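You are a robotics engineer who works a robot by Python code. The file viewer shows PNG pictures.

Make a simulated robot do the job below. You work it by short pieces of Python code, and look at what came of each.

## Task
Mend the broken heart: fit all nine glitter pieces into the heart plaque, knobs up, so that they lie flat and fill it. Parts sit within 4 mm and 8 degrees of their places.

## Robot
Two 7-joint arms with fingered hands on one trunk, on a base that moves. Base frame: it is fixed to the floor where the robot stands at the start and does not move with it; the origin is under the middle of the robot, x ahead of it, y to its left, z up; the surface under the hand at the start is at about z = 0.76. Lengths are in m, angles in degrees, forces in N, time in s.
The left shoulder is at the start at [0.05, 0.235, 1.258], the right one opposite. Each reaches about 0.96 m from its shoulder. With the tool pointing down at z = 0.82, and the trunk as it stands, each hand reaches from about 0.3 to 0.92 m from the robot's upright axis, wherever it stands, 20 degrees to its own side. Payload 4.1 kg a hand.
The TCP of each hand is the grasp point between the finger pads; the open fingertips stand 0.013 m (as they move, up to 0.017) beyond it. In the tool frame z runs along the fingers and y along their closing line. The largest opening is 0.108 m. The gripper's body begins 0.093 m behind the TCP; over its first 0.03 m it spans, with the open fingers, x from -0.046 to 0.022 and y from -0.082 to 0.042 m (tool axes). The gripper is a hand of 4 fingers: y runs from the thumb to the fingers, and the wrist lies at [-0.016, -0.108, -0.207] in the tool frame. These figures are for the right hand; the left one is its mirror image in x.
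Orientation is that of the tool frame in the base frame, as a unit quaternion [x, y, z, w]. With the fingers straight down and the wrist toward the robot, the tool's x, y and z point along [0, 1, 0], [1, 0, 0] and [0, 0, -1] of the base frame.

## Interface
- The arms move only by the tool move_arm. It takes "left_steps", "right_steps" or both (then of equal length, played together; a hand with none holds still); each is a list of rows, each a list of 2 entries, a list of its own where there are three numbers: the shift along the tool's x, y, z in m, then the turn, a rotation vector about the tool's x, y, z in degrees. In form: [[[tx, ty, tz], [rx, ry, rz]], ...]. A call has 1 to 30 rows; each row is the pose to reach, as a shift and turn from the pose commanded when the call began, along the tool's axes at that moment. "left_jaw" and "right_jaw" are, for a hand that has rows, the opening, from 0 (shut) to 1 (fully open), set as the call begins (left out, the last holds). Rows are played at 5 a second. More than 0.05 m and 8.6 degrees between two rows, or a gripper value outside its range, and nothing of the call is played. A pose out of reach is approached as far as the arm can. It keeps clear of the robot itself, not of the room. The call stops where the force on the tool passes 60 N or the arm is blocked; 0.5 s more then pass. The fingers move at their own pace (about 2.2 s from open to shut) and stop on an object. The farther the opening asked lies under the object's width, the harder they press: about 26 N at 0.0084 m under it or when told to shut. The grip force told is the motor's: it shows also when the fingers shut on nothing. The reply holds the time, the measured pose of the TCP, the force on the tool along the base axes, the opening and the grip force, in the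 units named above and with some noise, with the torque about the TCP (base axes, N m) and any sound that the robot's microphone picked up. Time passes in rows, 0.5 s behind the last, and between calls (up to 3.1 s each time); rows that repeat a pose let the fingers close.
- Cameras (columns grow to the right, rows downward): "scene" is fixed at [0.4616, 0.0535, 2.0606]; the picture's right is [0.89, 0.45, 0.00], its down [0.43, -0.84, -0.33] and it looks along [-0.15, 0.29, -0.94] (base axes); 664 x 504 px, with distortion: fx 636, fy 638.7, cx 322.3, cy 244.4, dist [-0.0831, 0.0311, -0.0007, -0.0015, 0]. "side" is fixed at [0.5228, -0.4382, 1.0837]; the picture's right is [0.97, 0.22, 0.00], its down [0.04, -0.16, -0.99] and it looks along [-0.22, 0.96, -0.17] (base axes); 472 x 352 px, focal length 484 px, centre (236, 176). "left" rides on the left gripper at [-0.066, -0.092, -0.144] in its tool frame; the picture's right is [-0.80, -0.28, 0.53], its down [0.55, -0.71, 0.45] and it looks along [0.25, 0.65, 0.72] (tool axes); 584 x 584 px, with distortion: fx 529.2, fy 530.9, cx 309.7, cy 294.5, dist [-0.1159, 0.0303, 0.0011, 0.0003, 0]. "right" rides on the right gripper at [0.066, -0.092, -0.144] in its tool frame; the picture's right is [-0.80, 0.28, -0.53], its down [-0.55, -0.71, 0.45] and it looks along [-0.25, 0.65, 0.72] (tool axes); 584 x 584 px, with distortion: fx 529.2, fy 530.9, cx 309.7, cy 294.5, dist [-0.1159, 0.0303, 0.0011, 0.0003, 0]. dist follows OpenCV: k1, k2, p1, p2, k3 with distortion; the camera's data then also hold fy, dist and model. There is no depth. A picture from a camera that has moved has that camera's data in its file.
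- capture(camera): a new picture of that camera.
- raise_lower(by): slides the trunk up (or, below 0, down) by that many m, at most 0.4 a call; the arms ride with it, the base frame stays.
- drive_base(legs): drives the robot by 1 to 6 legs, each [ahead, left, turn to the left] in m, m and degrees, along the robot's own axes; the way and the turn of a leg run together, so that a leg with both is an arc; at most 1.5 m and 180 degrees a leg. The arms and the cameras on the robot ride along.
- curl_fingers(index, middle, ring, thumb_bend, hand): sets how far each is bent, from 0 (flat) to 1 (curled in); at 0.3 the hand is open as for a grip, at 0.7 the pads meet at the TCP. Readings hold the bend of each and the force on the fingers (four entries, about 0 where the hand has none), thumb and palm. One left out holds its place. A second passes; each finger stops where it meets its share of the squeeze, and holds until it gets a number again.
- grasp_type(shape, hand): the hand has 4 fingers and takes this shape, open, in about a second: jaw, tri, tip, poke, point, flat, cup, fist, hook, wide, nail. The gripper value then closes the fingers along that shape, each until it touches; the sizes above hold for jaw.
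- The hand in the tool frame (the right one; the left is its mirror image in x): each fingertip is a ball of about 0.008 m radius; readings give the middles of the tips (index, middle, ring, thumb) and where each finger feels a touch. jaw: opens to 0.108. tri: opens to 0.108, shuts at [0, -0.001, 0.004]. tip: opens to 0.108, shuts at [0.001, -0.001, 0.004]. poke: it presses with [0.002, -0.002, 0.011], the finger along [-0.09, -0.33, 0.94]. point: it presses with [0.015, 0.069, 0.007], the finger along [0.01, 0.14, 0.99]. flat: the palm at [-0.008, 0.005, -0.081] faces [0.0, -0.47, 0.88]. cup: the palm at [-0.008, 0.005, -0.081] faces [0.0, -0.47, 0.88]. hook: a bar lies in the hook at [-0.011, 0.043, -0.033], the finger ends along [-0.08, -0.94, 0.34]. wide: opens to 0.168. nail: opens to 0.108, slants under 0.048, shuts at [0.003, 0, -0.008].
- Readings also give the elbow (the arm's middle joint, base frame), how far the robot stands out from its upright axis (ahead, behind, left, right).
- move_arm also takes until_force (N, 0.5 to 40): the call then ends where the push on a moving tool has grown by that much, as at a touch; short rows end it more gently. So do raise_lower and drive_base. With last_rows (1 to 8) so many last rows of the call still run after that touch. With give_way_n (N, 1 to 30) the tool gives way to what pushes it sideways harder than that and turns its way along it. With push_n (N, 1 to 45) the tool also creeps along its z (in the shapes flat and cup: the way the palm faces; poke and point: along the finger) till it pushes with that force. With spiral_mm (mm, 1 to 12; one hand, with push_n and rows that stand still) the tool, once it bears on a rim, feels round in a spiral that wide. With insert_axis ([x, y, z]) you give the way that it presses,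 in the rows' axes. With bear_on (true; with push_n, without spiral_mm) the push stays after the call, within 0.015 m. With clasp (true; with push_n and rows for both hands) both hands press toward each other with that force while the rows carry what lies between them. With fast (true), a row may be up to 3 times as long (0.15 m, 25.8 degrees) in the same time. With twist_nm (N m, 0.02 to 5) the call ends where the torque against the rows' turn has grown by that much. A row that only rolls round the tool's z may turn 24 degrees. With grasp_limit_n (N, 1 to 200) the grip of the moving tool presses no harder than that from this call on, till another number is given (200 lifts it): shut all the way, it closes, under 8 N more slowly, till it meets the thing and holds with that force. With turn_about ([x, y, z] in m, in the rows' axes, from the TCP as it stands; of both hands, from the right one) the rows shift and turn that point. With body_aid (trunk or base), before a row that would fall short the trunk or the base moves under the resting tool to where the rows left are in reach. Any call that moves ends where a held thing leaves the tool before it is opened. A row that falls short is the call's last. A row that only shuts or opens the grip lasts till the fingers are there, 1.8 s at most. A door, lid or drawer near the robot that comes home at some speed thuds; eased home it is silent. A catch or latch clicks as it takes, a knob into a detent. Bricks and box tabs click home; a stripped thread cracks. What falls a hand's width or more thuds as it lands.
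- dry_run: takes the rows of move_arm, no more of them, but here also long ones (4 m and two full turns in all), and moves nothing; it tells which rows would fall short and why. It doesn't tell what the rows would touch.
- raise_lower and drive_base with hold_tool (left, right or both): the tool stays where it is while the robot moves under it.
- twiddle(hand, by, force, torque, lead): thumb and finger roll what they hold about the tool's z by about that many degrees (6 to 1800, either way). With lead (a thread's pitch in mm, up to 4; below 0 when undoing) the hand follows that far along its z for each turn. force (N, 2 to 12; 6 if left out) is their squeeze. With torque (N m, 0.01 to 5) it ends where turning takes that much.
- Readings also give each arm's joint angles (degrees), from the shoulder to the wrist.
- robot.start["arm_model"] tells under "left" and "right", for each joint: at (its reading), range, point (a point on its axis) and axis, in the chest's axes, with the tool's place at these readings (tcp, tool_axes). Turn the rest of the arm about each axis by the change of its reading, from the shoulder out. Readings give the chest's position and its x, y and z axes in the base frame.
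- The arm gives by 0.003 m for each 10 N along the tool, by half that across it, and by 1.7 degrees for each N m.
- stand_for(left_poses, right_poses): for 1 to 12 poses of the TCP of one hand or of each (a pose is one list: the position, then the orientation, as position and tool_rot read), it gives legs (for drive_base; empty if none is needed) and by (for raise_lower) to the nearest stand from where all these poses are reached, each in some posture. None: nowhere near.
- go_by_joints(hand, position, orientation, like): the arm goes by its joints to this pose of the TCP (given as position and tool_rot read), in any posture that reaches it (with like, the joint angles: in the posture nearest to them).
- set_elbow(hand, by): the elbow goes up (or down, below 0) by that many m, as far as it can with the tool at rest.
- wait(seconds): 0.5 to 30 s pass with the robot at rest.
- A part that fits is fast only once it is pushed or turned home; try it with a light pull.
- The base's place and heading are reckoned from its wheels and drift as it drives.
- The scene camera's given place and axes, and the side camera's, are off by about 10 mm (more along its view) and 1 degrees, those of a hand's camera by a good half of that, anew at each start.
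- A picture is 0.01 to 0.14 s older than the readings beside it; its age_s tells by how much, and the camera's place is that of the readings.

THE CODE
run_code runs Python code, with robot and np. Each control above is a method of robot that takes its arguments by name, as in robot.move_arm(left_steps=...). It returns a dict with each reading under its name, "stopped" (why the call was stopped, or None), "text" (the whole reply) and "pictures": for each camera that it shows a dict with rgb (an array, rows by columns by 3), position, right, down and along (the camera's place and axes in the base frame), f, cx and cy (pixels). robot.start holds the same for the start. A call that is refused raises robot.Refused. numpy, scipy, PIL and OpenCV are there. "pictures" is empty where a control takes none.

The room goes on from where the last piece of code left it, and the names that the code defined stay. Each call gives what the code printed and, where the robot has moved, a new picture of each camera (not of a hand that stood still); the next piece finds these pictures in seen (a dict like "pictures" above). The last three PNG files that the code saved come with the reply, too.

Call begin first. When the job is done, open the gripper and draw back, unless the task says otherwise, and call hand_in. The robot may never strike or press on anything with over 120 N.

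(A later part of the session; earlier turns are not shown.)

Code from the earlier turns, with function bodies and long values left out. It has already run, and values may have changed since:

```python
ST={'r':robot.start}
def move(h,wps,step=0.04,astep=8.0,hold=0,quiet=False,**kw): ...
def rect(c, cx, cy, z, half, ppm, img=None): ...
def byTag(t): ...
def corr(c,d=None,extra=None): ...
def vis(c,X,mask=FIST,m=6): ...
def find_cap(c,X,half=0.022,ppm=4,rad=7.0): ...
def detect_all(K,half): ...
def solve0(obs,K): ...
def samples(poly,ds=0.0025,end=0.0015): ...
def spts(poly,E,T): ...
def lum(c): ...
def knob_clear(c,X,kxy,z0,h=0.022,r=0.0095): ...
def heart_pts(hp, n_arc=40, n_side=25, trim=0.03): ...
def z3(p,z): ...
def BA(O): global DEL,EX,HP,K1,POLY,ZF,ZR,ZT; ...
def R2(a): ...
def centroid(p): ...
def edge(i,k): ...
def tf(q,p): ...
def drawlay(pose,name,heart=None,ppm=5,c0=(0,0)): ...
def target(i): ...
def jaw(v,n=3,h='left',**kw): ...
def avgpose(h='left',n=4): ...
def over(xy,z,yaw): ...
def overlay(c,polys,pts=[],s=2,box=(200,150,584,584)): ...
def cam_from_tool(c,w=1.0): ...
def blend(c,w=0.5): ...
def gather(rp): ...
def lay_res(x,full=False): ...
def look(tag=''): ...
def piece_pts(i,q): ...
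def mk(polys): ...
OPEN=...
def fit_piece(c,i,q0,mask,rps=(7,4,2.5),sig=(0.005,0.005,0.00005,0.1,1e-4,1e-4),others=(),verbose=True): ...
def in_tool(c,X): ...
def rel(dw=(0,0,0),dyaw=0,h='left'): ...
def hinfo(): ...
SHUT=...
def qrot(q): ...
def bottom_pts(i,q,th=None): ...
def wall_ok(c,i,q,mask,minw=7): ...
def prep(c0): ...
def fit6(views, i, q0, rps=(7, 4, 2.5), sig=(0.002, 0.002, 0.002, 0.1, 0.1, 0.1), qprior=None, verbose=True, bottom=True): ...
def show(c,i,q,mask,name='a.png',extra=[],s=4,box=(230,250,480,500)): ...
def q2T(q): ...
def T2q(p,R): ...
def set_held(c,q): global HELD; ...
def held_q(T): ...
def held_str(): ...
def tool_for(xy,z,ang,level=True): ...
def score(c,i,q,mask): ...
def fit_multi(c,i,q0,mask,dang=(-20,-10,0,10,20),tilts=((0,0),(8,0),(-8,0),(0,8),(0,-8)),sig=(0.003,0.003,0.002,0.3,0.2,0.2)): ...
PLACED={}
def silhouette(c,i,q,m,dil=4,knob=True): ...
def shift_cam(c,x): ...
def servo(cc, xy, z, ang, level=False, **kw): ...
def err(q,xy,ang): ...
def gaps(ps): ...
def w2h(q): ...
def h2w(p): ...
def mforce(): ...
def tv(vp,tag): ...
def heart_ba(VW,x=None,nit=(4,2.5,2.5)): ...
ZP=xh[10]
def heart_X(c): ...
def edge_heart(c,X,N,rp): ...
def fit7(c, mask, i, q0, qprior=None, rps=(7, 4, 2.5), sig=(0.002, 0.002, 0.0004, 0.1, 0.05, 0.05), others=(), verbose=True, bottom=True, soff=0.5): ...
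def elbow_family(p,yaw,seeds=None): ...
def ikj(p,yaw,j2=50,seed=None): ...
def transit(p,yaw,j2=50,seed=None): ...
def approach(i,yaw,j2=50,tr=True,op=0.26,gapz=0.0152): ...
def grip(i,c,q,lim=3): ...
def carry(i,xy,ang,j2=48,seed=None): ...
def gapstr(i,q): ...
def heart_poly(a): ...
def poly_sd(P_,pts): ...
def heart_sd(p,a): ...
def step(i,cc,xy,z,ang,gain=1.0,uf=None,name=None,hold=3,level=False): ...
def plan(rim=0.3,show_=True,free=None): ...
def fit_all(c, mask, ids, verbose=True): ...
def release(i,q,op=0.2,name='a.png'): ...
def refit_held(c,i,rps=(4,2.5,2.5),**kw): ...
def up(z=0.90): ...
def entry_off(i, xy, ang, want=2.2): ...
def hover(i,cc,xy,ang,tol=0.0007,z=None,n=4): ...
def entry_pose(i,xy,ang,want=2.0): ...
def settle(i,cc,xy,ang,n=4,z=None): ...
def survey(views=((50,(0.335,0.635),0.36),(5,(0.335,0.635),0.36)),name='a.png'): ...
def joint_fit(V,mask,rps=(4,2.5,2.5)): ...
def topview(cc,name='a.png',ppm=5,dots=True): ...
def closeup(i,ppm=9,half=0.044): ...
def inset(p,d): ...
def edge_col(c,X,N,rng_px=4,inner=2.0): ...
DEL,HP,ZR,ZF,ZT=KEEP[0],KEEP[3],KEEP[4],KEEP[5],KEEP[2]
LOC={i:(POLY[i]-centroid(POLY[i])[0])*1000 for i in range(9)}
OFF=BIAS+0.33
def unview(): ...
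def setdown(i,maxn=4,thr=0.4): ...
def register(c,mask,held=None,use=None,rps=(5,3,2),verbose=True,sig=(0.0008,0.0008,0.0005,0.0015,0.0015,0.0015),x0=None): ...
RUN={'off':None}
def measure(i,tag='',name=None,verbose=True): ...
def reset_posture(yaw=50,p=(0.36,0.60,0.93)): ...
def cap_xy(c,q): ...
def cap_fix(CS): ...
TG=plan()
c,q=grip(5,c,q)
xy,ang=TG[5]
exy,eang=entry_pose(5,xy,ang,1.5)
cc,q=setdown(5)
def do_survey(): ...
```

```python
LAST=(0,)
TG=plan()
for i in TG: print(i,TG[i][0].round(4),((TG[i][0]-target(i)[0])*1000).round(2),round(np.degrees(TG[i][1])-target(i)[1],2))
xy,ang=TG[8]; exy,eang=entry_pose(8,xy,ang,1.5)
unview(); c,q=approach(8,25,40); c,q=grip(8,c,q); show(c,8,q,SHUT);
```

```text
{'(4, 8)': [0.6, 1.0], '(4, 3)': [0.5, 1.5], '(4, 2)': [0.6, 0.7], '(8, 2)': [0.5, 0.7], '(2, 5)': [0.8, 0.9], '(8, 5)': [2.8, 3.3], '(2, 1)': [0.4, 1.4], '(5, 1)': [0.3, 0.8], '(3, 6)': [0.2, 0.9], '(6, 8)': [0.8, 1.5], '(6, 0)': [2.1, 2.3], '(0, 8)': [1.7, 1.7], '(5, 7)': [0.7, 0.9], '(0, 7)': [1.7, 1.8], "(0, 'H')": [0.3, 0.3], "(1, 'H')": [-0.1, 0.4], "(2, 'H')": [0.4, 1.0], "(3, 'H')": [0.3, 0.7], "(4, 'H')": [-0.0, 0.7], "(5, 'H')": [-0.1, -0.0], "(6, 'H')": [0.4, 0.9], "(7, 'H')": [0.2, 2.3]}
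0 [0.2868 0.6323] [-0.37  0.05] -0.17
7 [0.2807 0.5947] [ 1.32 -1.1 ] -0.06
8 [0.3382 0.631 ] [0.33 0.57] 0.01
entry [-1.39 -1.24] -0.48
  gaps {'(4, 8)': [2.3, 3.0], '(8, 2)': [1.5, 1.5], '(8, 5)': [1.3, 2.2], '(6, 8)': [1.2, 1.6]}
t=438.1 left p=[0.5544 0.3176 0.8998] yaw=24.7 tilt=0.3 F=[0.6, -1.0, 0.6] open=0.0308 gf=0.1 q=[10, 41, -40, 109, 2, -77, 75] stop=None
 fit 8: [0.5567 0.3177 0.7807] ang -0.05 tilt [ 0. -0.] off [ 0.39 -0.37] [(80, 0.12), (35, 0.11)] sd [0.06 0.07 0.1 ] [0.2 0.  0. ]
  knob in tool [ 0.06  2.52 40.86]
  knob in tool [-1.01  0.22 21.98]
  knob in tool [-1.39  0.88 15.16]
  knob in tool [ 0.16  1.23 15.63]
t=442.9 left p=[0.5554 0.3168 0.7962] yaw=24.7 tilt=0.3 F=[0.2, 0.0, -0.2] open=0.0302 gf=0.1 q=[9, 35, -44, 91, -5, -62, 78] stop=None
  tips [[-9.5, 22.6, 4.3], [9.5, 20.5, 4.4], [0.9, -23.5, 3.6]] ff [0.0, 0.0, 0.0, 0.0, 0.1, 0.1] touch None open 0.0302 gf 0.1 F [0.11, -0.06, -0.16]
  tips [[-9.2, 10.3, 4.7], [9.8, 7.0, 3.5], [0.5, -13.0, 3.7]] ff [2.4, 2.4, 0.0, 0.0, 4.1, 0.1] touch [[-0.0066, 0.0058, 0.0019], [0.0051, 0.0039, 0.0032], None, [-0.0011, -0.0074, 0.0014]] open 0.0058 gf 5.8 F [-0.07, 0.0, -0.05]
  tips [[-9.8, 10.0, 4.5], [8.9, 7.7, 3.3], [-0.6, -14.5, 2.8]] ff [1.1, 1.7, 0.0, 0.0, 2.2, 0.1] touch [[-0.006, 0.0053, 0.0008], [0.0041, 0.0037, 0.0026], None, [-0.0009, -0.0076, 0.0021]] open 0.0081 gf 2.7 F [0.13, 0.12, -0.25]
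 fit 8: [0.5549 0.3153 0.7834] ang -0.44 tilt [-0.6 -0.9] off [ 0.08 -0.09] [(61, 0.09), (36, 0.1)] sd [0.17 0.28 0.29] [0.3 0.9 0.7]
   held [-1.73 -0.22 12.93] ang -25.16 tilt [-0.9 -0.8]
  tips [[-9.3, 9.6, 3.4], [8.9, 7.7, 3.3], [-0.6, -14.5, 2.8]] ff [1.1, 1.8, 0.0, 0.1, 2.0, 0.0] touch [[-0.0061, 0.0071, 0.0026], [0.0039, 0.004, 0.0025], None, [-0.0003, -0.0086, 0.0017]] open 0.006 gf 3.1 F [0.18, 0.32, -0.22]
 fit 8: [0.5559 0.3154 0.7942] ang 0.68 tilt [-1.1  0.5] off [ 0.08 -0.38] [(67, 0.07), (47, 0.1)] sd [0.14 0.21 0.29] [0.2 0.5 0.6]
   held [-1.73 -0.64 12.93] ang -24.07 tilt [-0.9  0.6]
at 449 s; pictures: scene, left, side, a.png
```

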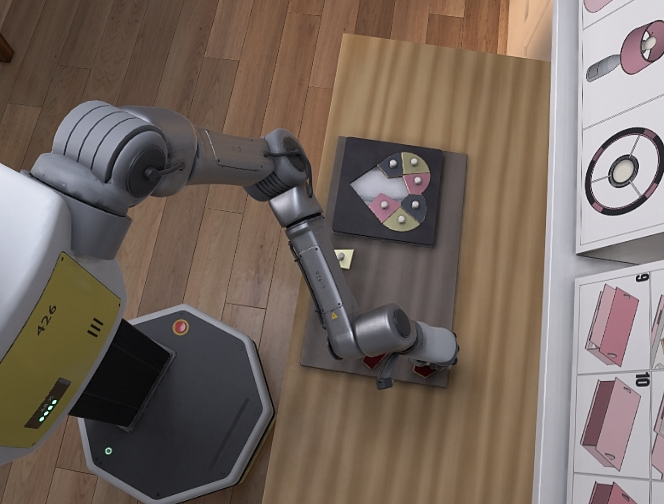

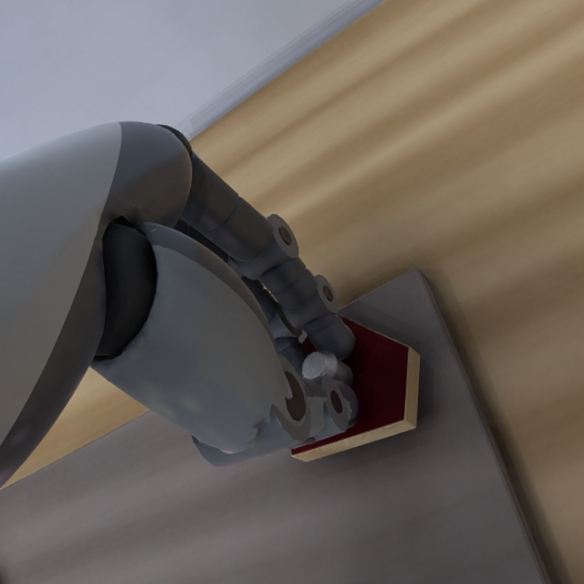

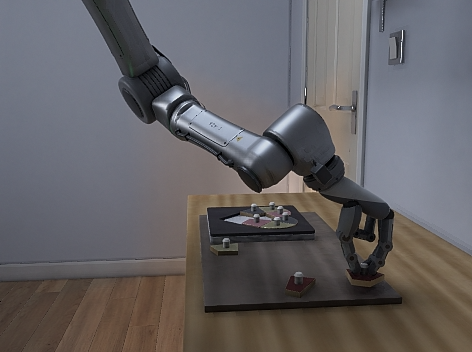

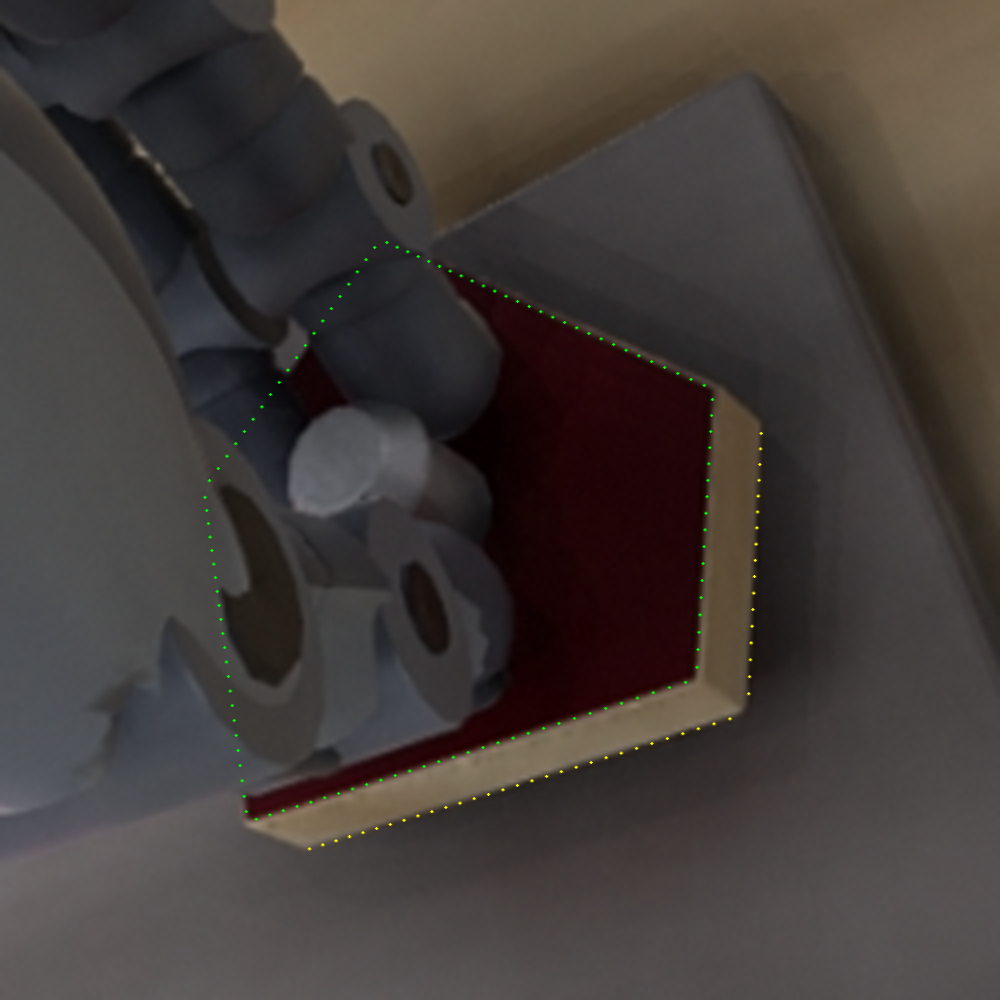

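```python
RUN['off']=None
cc,q=carry(8,exy,eang,48); err(q,exy,eang)
cc,q=hover(8,cc,exy,eang,tol=0.0005,n=5)
cc,q=measure(8,name='a.png')
```

```text
place yaw 98.6
t=452.5 left p=[0.3355 0.6307 0.8987] yaw=98.8 tilt=0.2 F=[-0.4, -0.2, -0.9] open=0.0075 gf=2.9 q=[-13, 70, -29, 111, 25, -86, 137] stop=None
  tips [[-9.3, 9.6, 3.4], [8.6, 7.6, 4.5], [-0.6, -14.5, 2.8]] ff [1.0, 1.6, 0.1, 0.0, 2.1, 0.1] touch [[-0.0059, 0.006, 0.0019], [0.004, 0.0045, 0.0029], None, [-0.0015, -0.0087, 0.0023]] open 0.0075 gf 2.9 F [-0.4, -0.2, -0.9]
 fit 8: [0.3371 0.631  0.886 ] ang 74.53 tilt [-0.6 -0.7] off [ 0.52 -0.42] [(68, 0.08), (47, 0.12)] sd [0.2  0.2  0.29] [0.2 0.9 0.5]
   held [-1.89 -0.5  12.87] ang -24.21 tilt [-0.7  0.5]
 fit 8: [0.3372 0.6295 0.8177] ang 74.57 tilt [-0.1 -0.3] off [ 0.49 -0.11] [(68, 0.11), (47, 0.11)] sd [0.17 0.19 0.29] [0.2 0.7 0.4]
   held [-1.83 -0.41 12.84] ang -24.09 tilt [-0.5  0. ]
 reg [-1.73  0.4   0.1 ] [ 0.02 -0.01  0.02] offs [ 0.2 -0.4  0.1  0.  -0.7 -1. ] n [40, 74, 85, 64, 52, 82] med 0.21 sd [0.12 0.1  0.19]
  err [-1.27  0.11] mm 0.03 deg  ztop 0.8178 tilt [-0.1 -0.3]
   held [-1.81 -0.4  12.84] ang -23.55 tilt [-0.4  0.6]
  F [-0.06  0.02 -0.55] [1.0, 1.3, 0.0, 0.0, 2.0, 0.0]
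  err [-0.05  0.96] mm 0.57 deg  ztop 0.8061 tilt [-0.6 -0.3]
  gaps {'(4, 8)': [1.9, 2.2], '(8, 2)': [1.7, 2.0], '(8, 5)': [2.5, 2.9], '(6, 8)': [0.2, 0.9]}
   held [-1.83 -0.4  12.85] ang -23.30 tilt [-0.2  0.3]
  F [-0.04  0.05 -0.26] [1.0, 1.3, 0.0, 0.1, 1.8, 0.0]
  err [-0.08  0.54] mm 0.31 deg  ztop 0.8070 tilt [-0.2 -0.5]
  gaps {'(4, 8)': [2.1, 2.6], '(8, 2)': [1.7, 1.8], '(8, 5)': [2.0, 2.6], '(6, 8)': [0.6, 1.2]}
   held [-1.8  -0.37 12.86] ang -22.91 tilt [0.  1.3]
  F [ 0.47  0.01 -0.17] [1.1, 1.4, 0.0, 0.1, 2.1, 0.0]
  err [-0.01  0.84] mm 0.38 deg  ztop 0.8067 tilt [-1.2 -0.2]
  gaps {'(4, 8)': [1.9, 2.3], '(8, 2)': [1.7, 1.9], '(8, 5)': [2.3, 2.9], '(6, 8)': [0.4, 1.0]}
   held [-1.86 -0.47 12.82] ang -23.11 tilt [-0.6  1.9]
  F [ 0.09 -0.03 -0.04] [1.2, 1.3, 0.1, 0.0, 2.0, 0.0]
  err [-0.52 -0.32] mm -0.27 deg  ztop 0.8074 tilt [-1.8 -0.8]
  gaps {'(4, 8)': [2.8, 3.7], '(8, 2)': [1.8, 2.0], '(8, 5)': [0.8, 2.0], '(6, 8)': [1.3, 1.5]}
   held [-2.59 -0.95 12.87] ang -25.09 tilt [-1.2  1.6]
  F [-0.04 -0.09 -0.14] [1.7, 1.8, 0.0, 0.0, 3.5, 0.0]
  err [ 0.4  -0.41] mm -1.74 deg  ztop 0.8068 tilt [-1.6 -1.4]
  gaps {'(4, 8)': [1.6, 3.6], '(8, 2)': [0.7, 1.5], '(8, 5)': [0.2, 2.6], '(6, 8)': [1.8, 2.4]}
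 fit 8: [0.3378 0.6282 0.8069] ang 72.84 tilt [-1.6 -1.4] off [ 0.51 -0.18] [(70, 0.07), (44, 0.08)] sd [0.17 0.19 0.29] [0.2 0.7 0.4]
   held [-2.59 -0.96 12.85] ang -25.10 tilt [-1.2  1.7]
 reg [-0.59  1.14 -0.07] [ 0.02 -0.03 -0.02] offs [ 0.2 -0.4  0.1  0.  -0.7 -1. ] n [40, 78, 78, 55, 53, 56] med 0.27 sd [0.12 0.1  0.18]
at 462 s; pictures: scene, left, side, a.png
```

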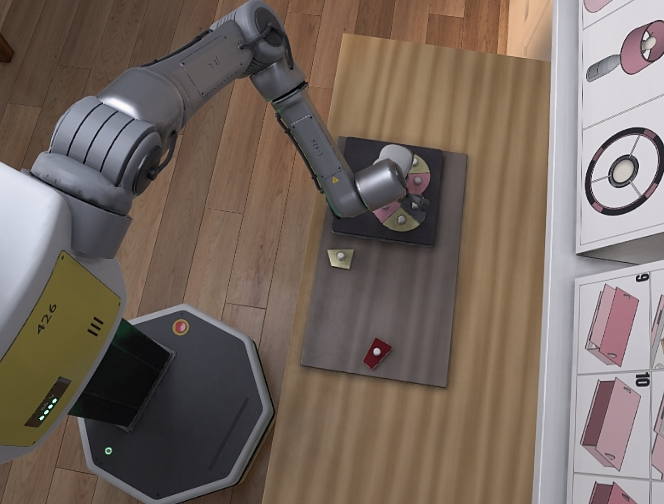

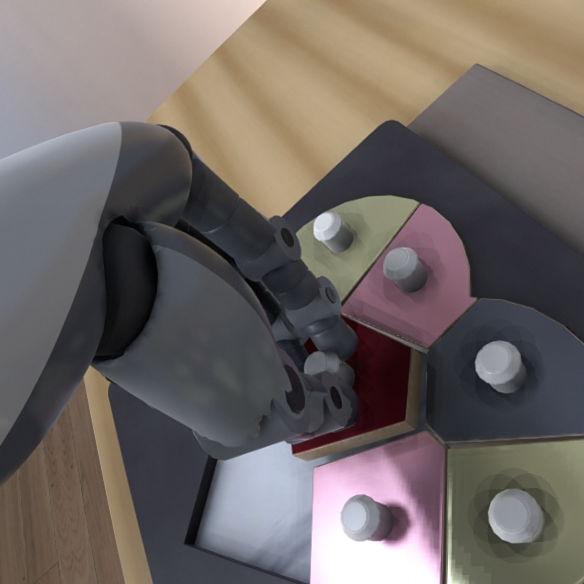

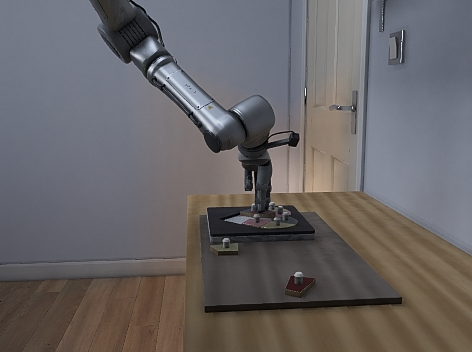

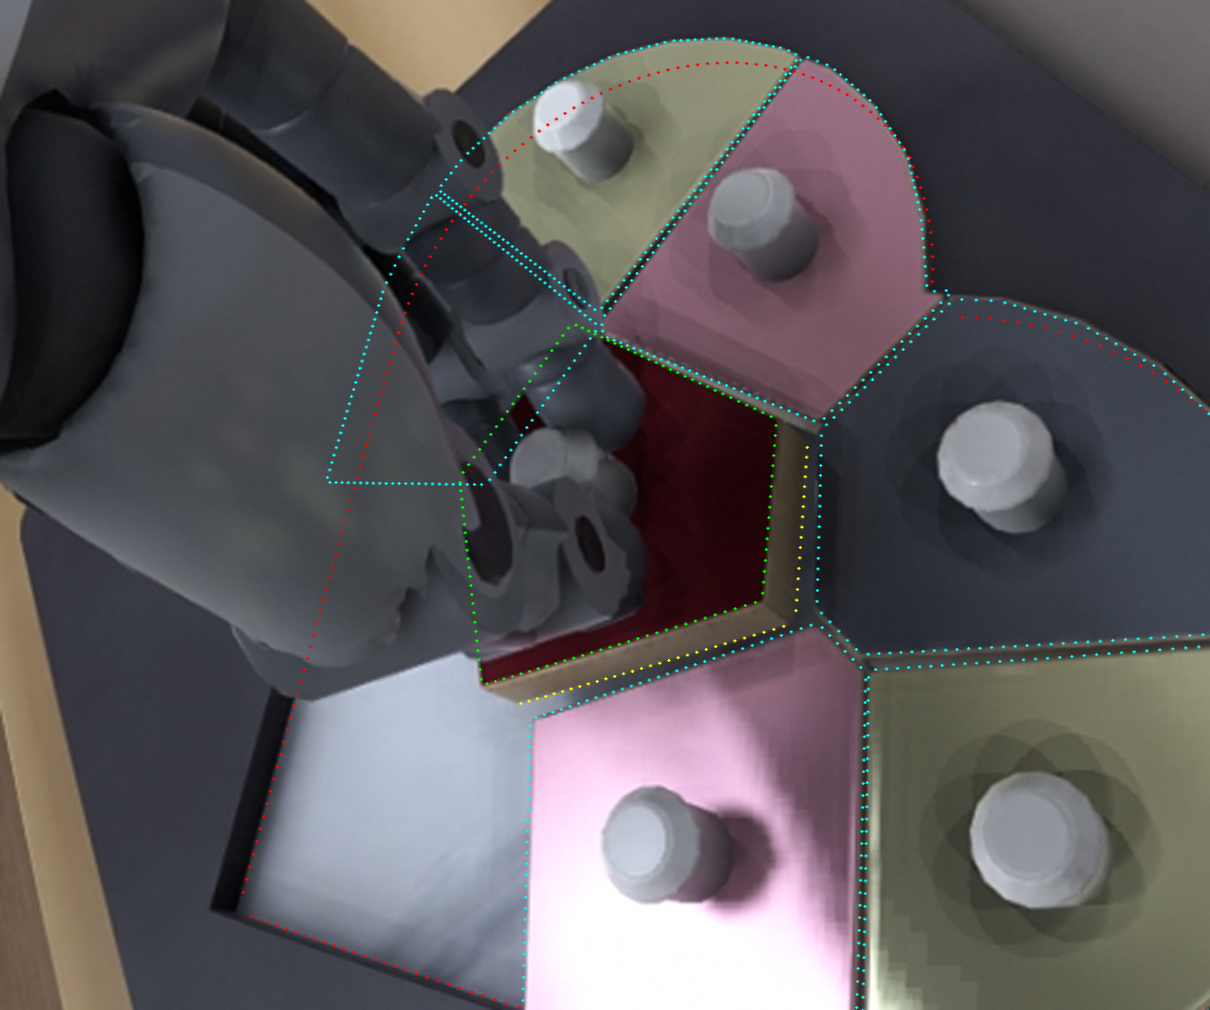

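```python
def mingap(i,q):
    ps={k:w2h(o) for k,o in PLACED.items()}; ps[i]=w2h(q)
    return min(g.min() for k,g in gaps(ps).items() if i in k)
def insert(i,cc,q,exy,eang,need=0.7):
    for k in range(6):
        if mingap(i,q)>need and q[2]<ZP+0.0125: break
        cc,q=step(i,cc,exy,ZP+0.0105,eang,gain=0.75)
    else: print('not aligned'); return cc,q,False
    for z in(0.0075,0.0045,0.0012):
        cc,q=step(i,cc,exy,ZP+z,eang,uf=3.5,gain=0.5)
        if ST['r']['stopped'] or mforce()[2]>1.2 or q[2]>ZP+z+0.0015: print('blocked'); return cc,q,False
    return cc,q,True
cc,q,ok=insert(8,cc,q,exy,eang)
cc,q=measure(8,name='a.png')
```

```text
held [-2.6  -1.08 12.84] ang -25.79 tilt [-1.1  3.1]
  F [-0.17  0.05 -0.14] [1.6, 1.7, 0.0, 0.0, 3.1, 0.0]
  err [ 0.26 -0.1 ] mm -1.16 deg  ztop 0.8063 tilt [-3.  -1.4]
  gaps {'(4, 8)': [1.7, 3.3], '(8, 2)': [1.0, 1.6], '(8, 5)': [0.8, 2.6], '(6, 8)': [1.6, 1.8]}
   held [-2.45 -0.6  12.81] ang -26.51 tilt [-0.4  2.6]
  F [-0.05 -0.24 -0.02] [2.0, 1.3, 0.0, 0.0, 2.6, 0.1]
  err [0.41 0.88] mm -0.59 deg  ztop 0.8025 tilt [-2.5 -1. ]
  gaps {'(4, 8)': [1.1, 2.3], '(8, 2)': [1.3, 1.6], '(8, 5)': [2.0, 3.4], '(6, 8)': [0.9, 1.0]}
   held [-2.49  0.04 12.74] ang -27.19 tilt [-1.4  2. ]
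  F [ 0.2   0.06 -0.2 ] [2.4, 1.1, 0.0, 0.0, 2.8, 0.1]
  err [0.09 0.69] mm -0.50 deg  ztop 0.8004 tilt [-1.8 -1.9]
  gaps {'(4, 8)': [1.5, 2.7], '(8, 2)': [1.6, 1.8], '(8, 5)': [1.8, 3.1], '(6, 8)': [0.9, 1.0]}
   held [-1.95 -0.25 12.89] ang -27.13 tilt [0.5 2. ]
  F [ 0.28 -0.18 -0.23] [2.3, 0.5, 0.0, 0.1, 2.9, 0.1]
  err [-0.42 -0.5 ] mm 0.10 deg  ztop 0.7969 tilt [-2.2 -0. ]
  gaps {'(4, 8)': [3.0, 3.6], '(8, 2)': [1.7, 1.8], '(8, 5)': [0.8, 1.6], '(6, 8)': [1.3, 1.8]}
 fit 8: [0.337  0.6285 0.7967] ang 74.86 tilt [-2.3  0.7] off [0.28 0.  ] [(70, 0.06)] sd [0.19 0.19 0.29] [0.2 0.7 0.4]
   held [-1.75 -0.11 12.86] ang -26.91 tilt [1.1 2. ]
 reg [-0.84  0.8   0.23] [ 0.   -0.02  0.02] offs [ 0.  -0.7 -0.1 -0.  -0.8 -0.9] n [40, 74, 99, 57, 54, 56] med 0.26 sd [0.11 0.09 0.16]
at 469 s; pictures: scene, left, side, a.png
```

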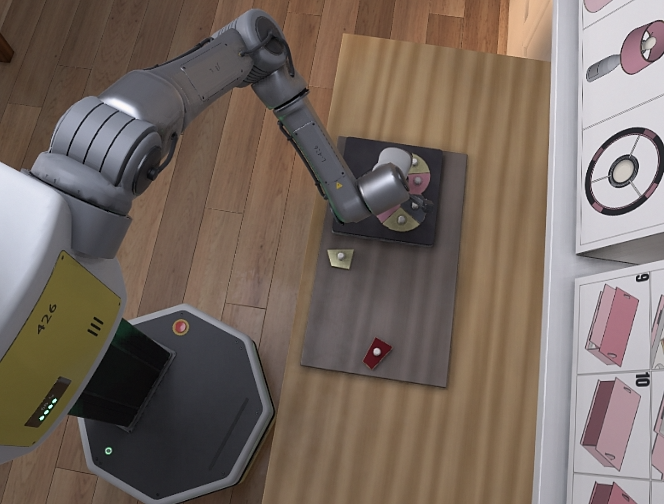

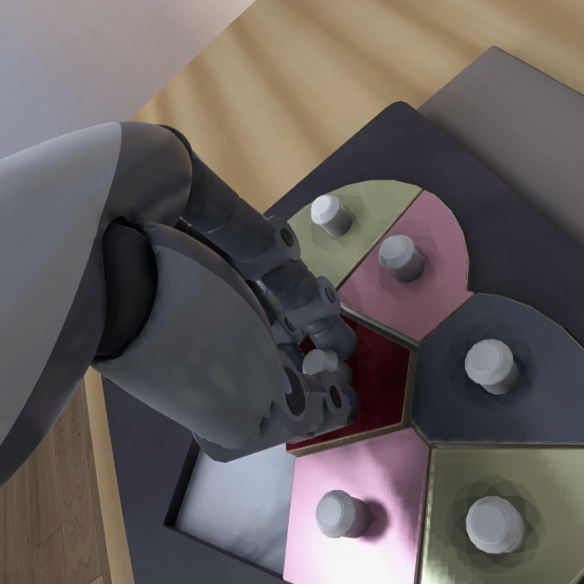

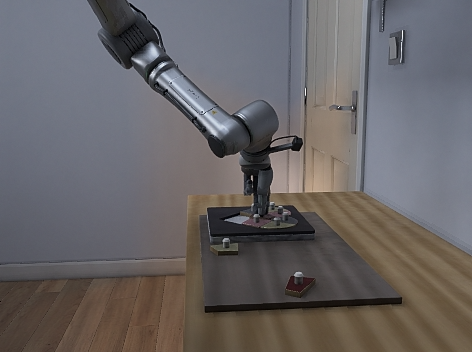

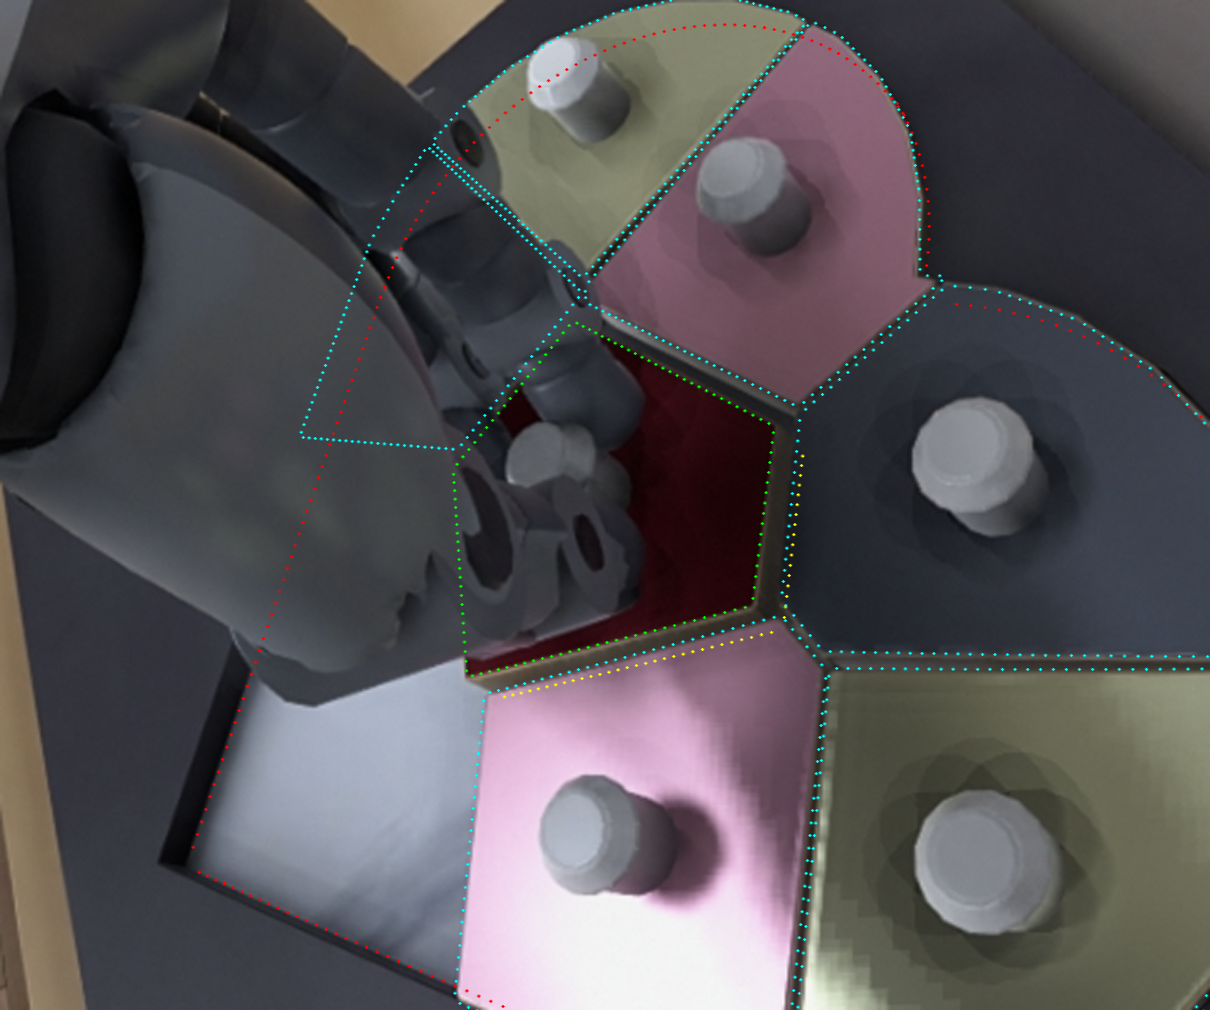

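```python
cc,q=settle(8,cc,xy+[0.0004,-0.0001],ang,n=4)
cc,q=setdown(8); err(q,xy,ang); release(8,q,name=None); err(PLACED[8],xy,ang)
V,CS=do_survey()
```

```text
held [-1.72 -0.11 12.87] ang -26.02 tilt [0.5 1.5]
  F [-0.15 -0.32  0.55] [2.6, 0.6, 0.1, 0.0, 2.8, 0.0]
  err [-1.6  -0.62] mm 0.69 deg  ztop 0.7960 tilt [-1.6  0.2]
  gaps {'(4, 8)': [2.1, 2.3], '(8, 2)': [1.2, 1.7], '(8, 5)': [2.2, 2.3], '(6, 8)': [0.5, 1.5]}
   held [-1.62 -0.   12.85] ang -26.27 tilt [1.6 0.9]
  F [-0.06 -0.39  0.41] [3.4, 0.5, 0.0, 0.0, 2.8, 0.0]
  err [0.   0.53] mm -0.02 deg  ztop 0.7957 tilt [-1.3  1.4]
  gaps {'(4, 8)': [0.0, 0.4], '(8, 2)': [0.3, 0.5], '(8, 5)': [3.2, 3.8], '(6, 8)': [0.7, 1.3]}
   held [-1.62  0.1  12.86] ang -26.29 tilt [0.9 0.3]
  F [-0.23 -0.07  0.08] [2.2, 0.8, 0.0, 0.0, 2.8, 0.1]
  err [-0.12  0.64] mm -0.04 deg  ztop 0.7957 tilt [-0.6  0.9]
  gaps {'(4, 8)': [0.0, 0.4], '(8, 2)': [0.4, 0.6], '(8, 5)': [3.3, 3.9], '(6, 8)': [0.6, 1.2]}
   held [-1.66  0.27 12.82] ang -26.93 tilt [1.3 0.2]
  F [-0.02 -0.11 -0.2 ] [2.6, 0.5, 0.1, 0.0, 3.3, 0.0]
  err [-0.57 -0.24] mm -0.71 deg  ztop 0.7966 tilt [-0.6  1.3]
  gaps {'(4, 8)': [0.7, 1.6], '(8, 2)': [0.6, 0.7], '(8, 5)': [2.2, 3.3], '(6, 8)': [1.3, 1.5]}
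   held [-1.67  0.28 12.83] ang -26.93 tilt [1.3 0.2]
   held [-1.41  0.28 12.82] ang -27.65 tilt [1.9 0.3]
  F [ 0.02 -0.28 -0.15] ztop 0.7966
   held [-1.65  0.21 12.85] ang -27.44 tilt [ 1.3 -0.4]
  F [ 0.4  -0.01 -0.19] ztop 0.7957
  err [-0.11 -0.53] mm -1.20 deg  ztop 0.7957 tilt [0.1 1.3]
  tips [[-10.6, 19.0, 3.5], [9.9, 19.2, 4.4], [0.7, -19.4, 3.4]] ff [0.0, 0.1, 0.1, 0.0, 0.0, 0.0] touch None open 0.021 gf 0.0 F [-0.06, -0.11, -0.2]
 reg [-0.92  0.37  0.55] [ 0.   -0.04  0.08] offs [-0.3 -0.3  0.  -0.1 -0.5 -0.9] n [35, 87, 112, 80, 30, 51, 74] med 0.24 sd [0.13 0.12 0.2 ]
 fit 8: [0.339  0.6301 0.7954] ang 73.62 tilt [-0. -0.] off [-0.04  0.  ] [(93, 0.08)] sd [0.06 0.06 0.1 ] [0.1 0.  0. ]
 moved on release [ 0.97 -0.33] -0.22
  gaps {'(4, 8)': [-0.0, 1.5], '(8, 2)': [-0.6, -0.2], '(8, 5)': [1.4, 3.1], '(6, 8)': [2.4, 2.5]}
  err [ 0.86 -0.86] mm -1.42 deg  ztop 0.7954 tilt [-0. -0.]
t=485.8 left p=[0.3605 0.6027 0.93  ] yaw=49.8 tilt=0.1 F=[-0.6, 1.2, 0.7] open=0.0273 gf=0.1 q=[-29, 63, -10, 116, 10, -61, 89] stop=None
med [(0, 'H', 59, 0.04), (0, 2, 114, 0.1), (0, 4, 121, 0.13), (0, 3, 108, 0.12), (0, 6, 99, 0.15), (0, 1, 83, 0.08), (0, 5, 132, 0.18), (0, 8, 117, 0.17), (1, 'H', 59, 0.06), (1, 2, 115, 0.16), (1, 4, 121, 0.12), (1, 3, 97, 0.17), (1, 6, 117, 0.17), (1, 1, 124, 0.09), (1, 5, 132, 0.12), (1, 8, 115, 0.16)] offs [-0.24  0.1   0.28  0.87 -0.23 -0.52  0.01]
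2 change [ 1.03 -0.29] -0.37  from nominal [ 0.82 -0.02] -0.05
4 change [ 0.39 -0.16] -0.24  from nominal [ 0.82 -0.  ] 0.3
3 change [0.13 0.23] -0.1  from nominal [0.58 0.42] -0.34
6 change [0.58 1.06] -0.09  from nominal [1.17 1.95] -0.72
1 change [ 0.1  -0.16] -0.12  from nominal [ 1.07 -0.35] 0.85
5 change [0.03 0.06] -0.04  from nominal [ 1.05 -1.4 ] 0.38
8 change [0.38 0.02] -0.36  from nominal [ 1.57 -0.28] -1.77
{'(4, 8)': [-0.2, 1.4], '(4, 3)': [1.1, 1.9], '(4, 2)': [0.9, 1.1], '(8, 2)': [0.1, 0.5], '(2, 5)': [1.5, 1.7], '(8, 5)': [1.3, 3.2], '(2, 1)': [0.5, 1.7], '(5, 1)': [0.5, 0.9], '(3, 6)': [-0.6, 0.1], '(6, 8)': [3.1, 3.4], "(1, 'H')": [-0.3, 0.4], "(2, 'H')": [-0.1, 0.2], "(3, 'H')": [0.1, 0.6], "(4, 'H')": [-0.3, 0.2], "(5, 'H')": [-0.1, 0.0], "(6, 'H')": [-0.1, 0.9]}
2 caps 2 spread [0.1 0. ] from nominal [ 0.57 -0.12] -0.05
4 caps 2 spread [0.1 0.1] from nominal [0.57 0.05] 0.3
3 caps 1 spread [0. 0.] from nominal [0.58 0.22] -0.34
6 caps 2 spread [0. 0.] from nominal [0.67 0.85] -0.72
1 caps 1 spread [0. 0.] from nominal [ 0.97 -0.25] 0.85
5 caps 2 spread [0.1 0. ] from nominal [ 0.9 -1.5] 0.38
8 caps 2 spread [0.1 0. ] from nominal [ 1.22 -0.38] -1.77
{'(4, 8)': [0.0, 1.6], '(4, 3)': [0.7, 1.5], '(4, 2)': [1.1, 1.2], '(8, 2)': [0.2, 0.6], '(2, 5)': [1.4, 1.6], '(8, 5)': [1.3, 3.2], '(2, 1)': [0.2, 1.4], '(5, 1)': [0.5, 0.9], '(3, 6)': [0.3, 1.0], '(6, 8)': [2.3, 2.6], "(1, 'H')": [-0.2, 0.4], "(2, 'H')": [0.1, 0.4], "(3, 'H')": [0.2, 0.7], "(4, 'H')": [-0.1, 0.5], "(5, 'H')": [-0.2, -0.1], "(6, 'H')": [0.5, 1.0]}
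at 491 s; pictures: scene, left, side, a.png
```

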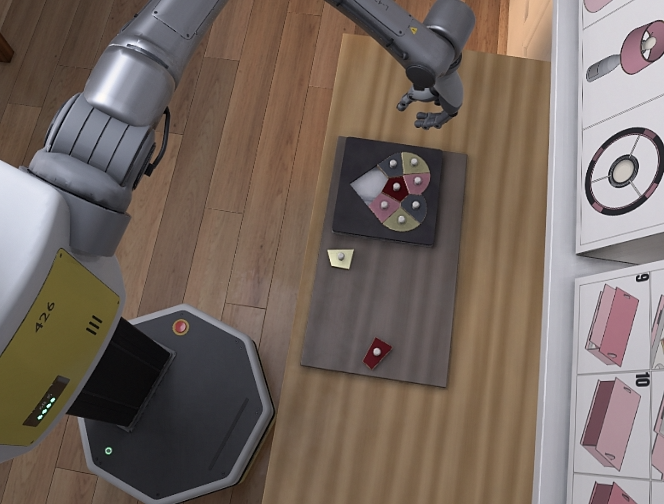

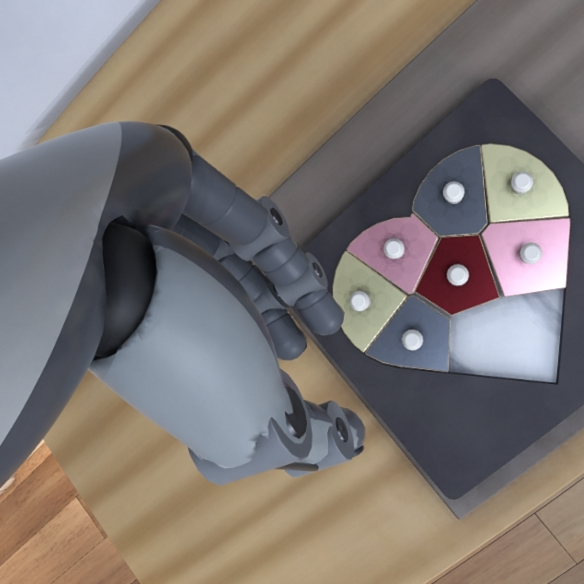

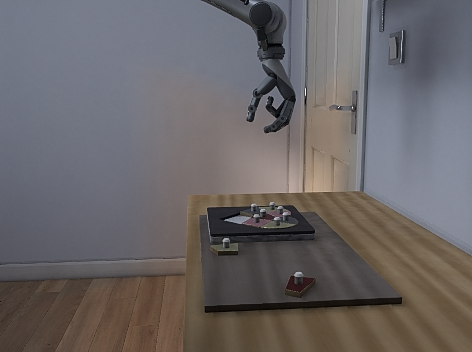

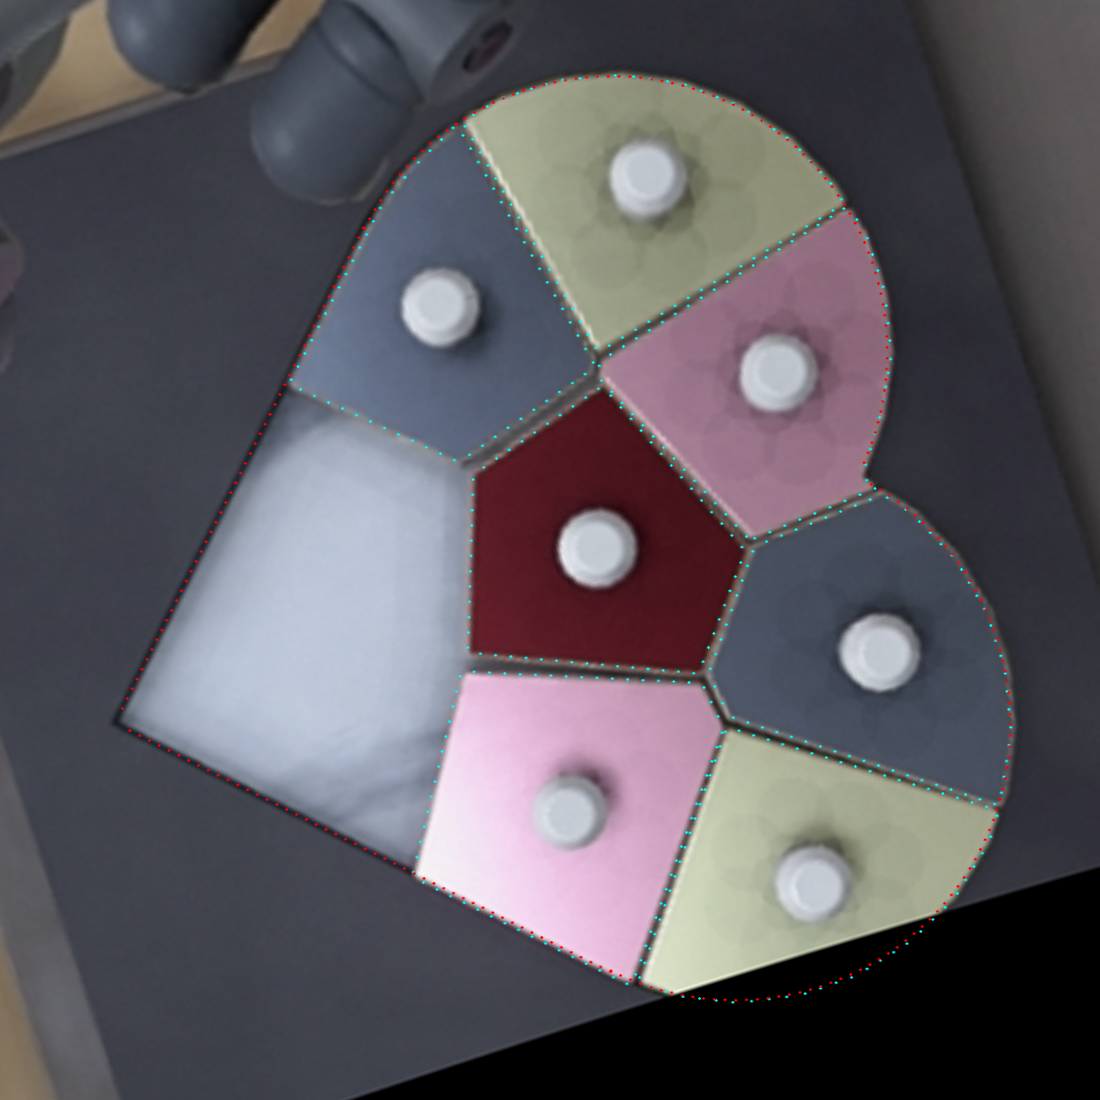

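```python
TG=plan()
for i in TG: print(i,TG[i][0].round(4),((TG[i][0]-target(i)[0])*1000).round(2),round(np.degrees(TG[i][1])-target(i)[1],2))
xy,ang=TG[7]; xy=target(7)[0]+0.8*(xy-target(7)[0])+R2(HP[2])@np.array([-0.0001,-0.0001]); gapstr(7,np.r_[xy,0,ang])
exy,eang=entry_pose(7,xy,ang,1.0)
unview(); c,q=approach(7,62,35); c,q=grip(7,c,q); show(c,7,q,SHUT);
```

```text
{'(4, 8)': [0.0, 1.6], '(4, 3)': [0.7, 1.5], '(4, 2)': [1.1, 1.2], '(8, 2)': [0.2, 0.6], '(2, 5)': [1.4, 1.6], '(8, 5)': [1.3, 3.2], '(2, 1)': [0.2, 1.4], '(5, 1)': [0.5, 0.9], '(3, 6)': [0.3, 1.0], '(6, 8)': [2.3, 2.6], '(6, 0)': [1.9, 2.1], '(0, 8)': [1.9, 2.9], '(5, 7)': [0.7, 0.9], '(0, 7)': [1.9, 1.9], "(0, 'H')": [0.3, 0.4], "(1, 'H')": [-0.2, 0.4], "(2, 'H')": [0.1, 0.4], "(3, 'H')": [0.2, 0.7], "(4, 'H')": [-0.1, 0.5], "(5, 'H')": [-0.2, -0.1], "(6, 'H')": [0.5, 1.0], "(7, 'H')": [0.2, 2.2]}
0 [0.2869 0.6324] [-0.22  0.15] -0.3
7 [0.2806 0.5948] [ 1.2  -1.03] -0.1
  gaps {'(5, 7)': [1.0, 1.2], "(7, 'H')": [0.2, 1.9]}
entry [0.21 1.65] 0.17
  gaps {'(5, 7)': [1.3, 1.3], "(7, 'H')": [1.2, 1.8]}
t=495.1 left p=[0.4553 0.288  0.9001] yaw=62.1 tilt=0.3 F=[0.1, -1.1, 0.7] open=0.0277 gf=0.1 q=[6, 32, -45, 115, -9, -108, 107] stop=None
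 fit 7: [0.4557 0.2901 0.7807] ang 0.16 tilt [ 0. -0.] off [0.74 0.02] [(89, 0.09), (13, 0.15)] sd [0.05 0.08 0.1 ] [0.1 0.  0. ]
  knob in tool [-1.73  2.3  41.05]
  knob in tool [-0.09 -0.   21.73]
  knob in tool [-0.82  0.18 14.3 ]
  knob in tool [-0.48  0.95 14.91]
t=500.0 left p=[0.4564 0.2877 0.7958] yaw=62.1 tilt=0.2 F=[-0.6, -0.1, -0.6] open=0.0269 gf=0.0 q=[5, 29, -50, 97, -12, -93, 114] stop=None
  tips [[-9.0, 21.8, 3.3], [10.0, 22.4, 4.3], [1.3, -22.6, 2.3]] ff [0.1, 0.0, 0.1, 0.0, 0.0, 0.0] touch None open 0.0269 gf 0.0 F [-0.12, 0.05, 0.08]
  tips [[-10.0, 10.4, 5.2], [9.6, 7.8, 4.3], [-1.0, -11.3, 3.3]] ff [5.6, 5.2, 0.1, 0.0, 7.2, 0.0] touch [[-0.0061, 0.0073, 0.0044], [0.004, 0.0058, 0.0049], None, [-0.0019, -0.0071, 0.0037]] open 0.0044 gf 7.1 F [0.17, 0.17, 0.13]
  tips [[-10.0, 10.4, 5.2], [9.0, 8.2, 5.2], [-0.8, -12.2, 2.9]] ff [2.9, 2.1, 0.1, 0.1, 3.5, 0.0] touch [[-0.0059, 0.0057, 0.0037], [0.0047, 0.0054, 0.0041], None, [-0.0021, -0.007, 0.003]] open 0.0046 gf 2.3 F [0.0, -0.05, 0.03]
 fit 7: [0.4584 0.2884 0.7827] ang -1.85 tilt [-0.9 -0.4] off [ 0.37 -0.12] [(49, 0.09), (15, 0.05)] sd [0.12 0.38 0.3 ] [0.3 1.  1. ]
   held [-2.05  1.31 12.88] ang -63.81 tilt [-1.1  0.6]
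  tips [[-10.0, 10.4, 5.2], [9.4, 8.6, 4.4], [-1.0, -11.5, 3.3]] ff [3.4, 1.8, 0.1, 0.0, 3.6, 0.1] touch [[-0.006, 0.0074, 0.0044], [0.0044, 0.0062, 0.0026], None, [-0.0021, -0.0065, 0.0034]] open 0.0054 gf 3.2 F [-0.23, -0.04, -0.35]
 fit 7: [0.4567 0.2882 0.7947] ang -1.79 tilt [-1.   1.2] off [ 0.53 -0.09] [(49, 0.1), (16, 0.07)] sd [0.12 0.39 0.3 ] [0.3 1.  1. ]
   held [-1.74  1.21 12.86] ang -63.78 tilt [0.3 1.5]
at 506 s; pictures: scene, left, side, a.png
```

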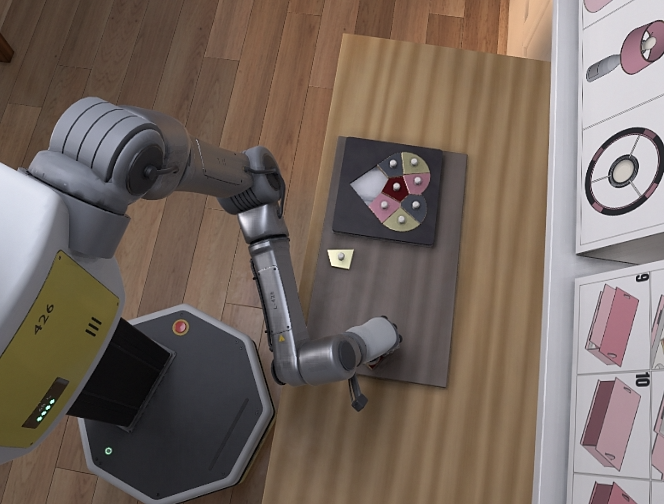

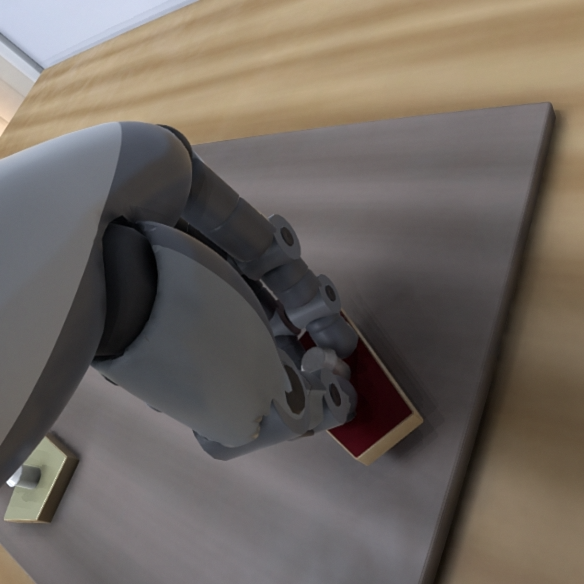

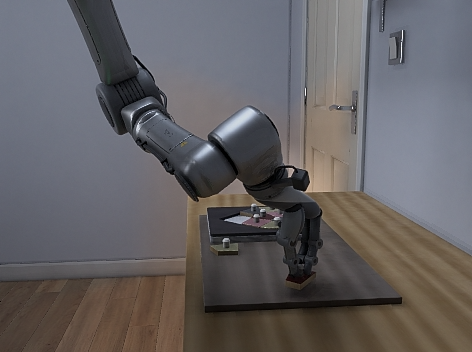

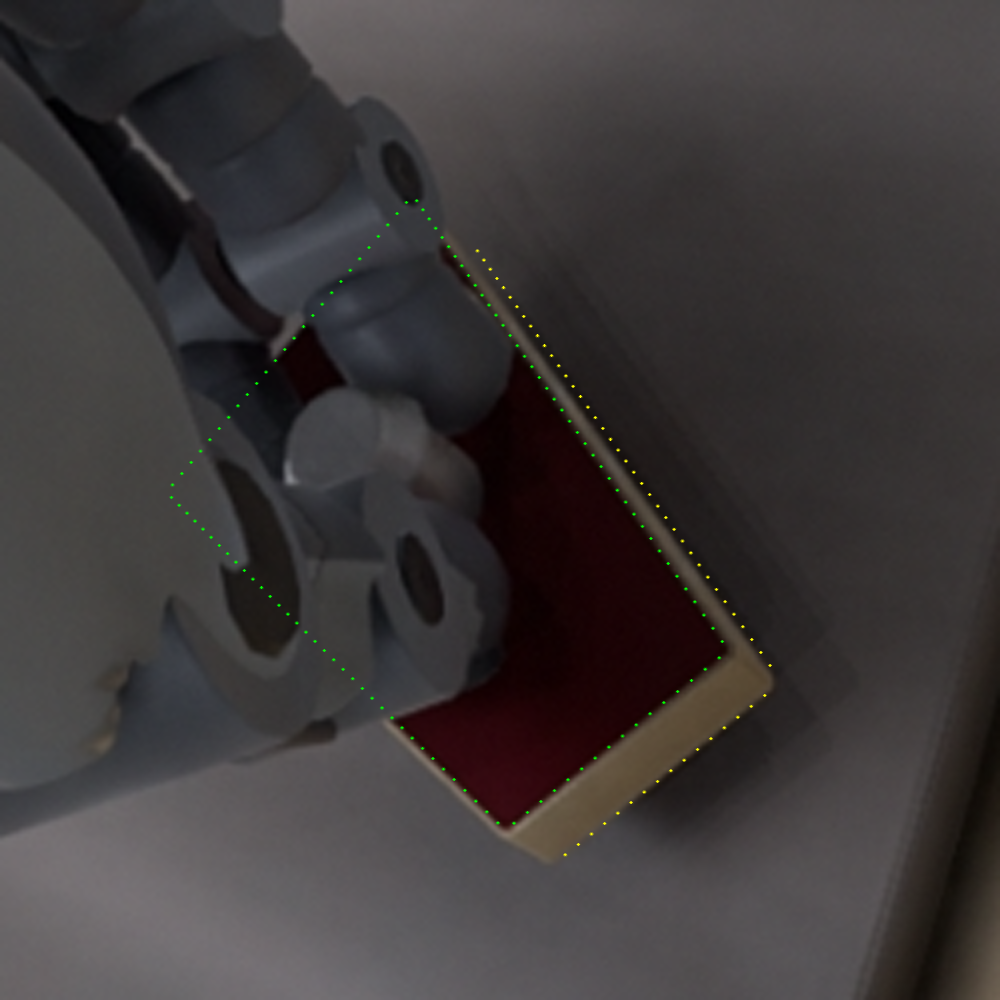

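```python
def pdist(i,qi,k):
    A=tf(w2h(qi),LOC[i]); B=tf(w2h(PLACED[k]),LOC[k]); return min(poly_sd(A,B).min(),poly_sd(B,A).min())-OFF[i]-OFF[k]
print('corner gap to 8',pdist(7,np.r_[exy,0,eang],8))
RUN['off']=None
cc,q=carry(7,exy,eang,62); err(q,exy,eang)
cc,q=hover(7,cc,exy,eang,tol=0.0006,n=3)
cc,q,ok=insert(7,cc,q,exy,eang,need=0.6)
cc,q=measure(7,name='a.png')
```

```text
corner gap to 8 2.240965031104207
place yaw -36.0
Traceback (most recent call last):
  File "code79", line 6, in <module>
    cc,q=carry(7,exy,eang,62); err(q,exy,eang)
         ~~~~~^^^^^^^^^^^^^^^
  File "code49", line 5, in carry
    transit(wp[0],yaw,j2,seed); hinfo()
    ~~~~~~~^^^^^^^^^^^^^^^^^^^
  File "code43", line 12, in transit
    q=ikj(p,yaw,j2,seed); return gbj('left',p,down(yaw),q)
                                 ~~~^^^^^^^^^^^^^^^^^^^^^^
  File "code7", line 5, in gbj
    r=upd(robot.go_by_joints(hand=h,position=[float(x) for x in p],orientation=R.as_quat().tolist(),**kw))
          ~~~~~~~~~~~~~~~~~~^^^^^^^^^^^^^^^^^^^^^^^^^^^^^^^^^^^^^^^^^^^^^^^^^^^^^^^^^^^^^^^^^^^^^^^^^^^^^
Refused: it found no way there; nothing moved
at 507 s; pictures: scene, left, side
```

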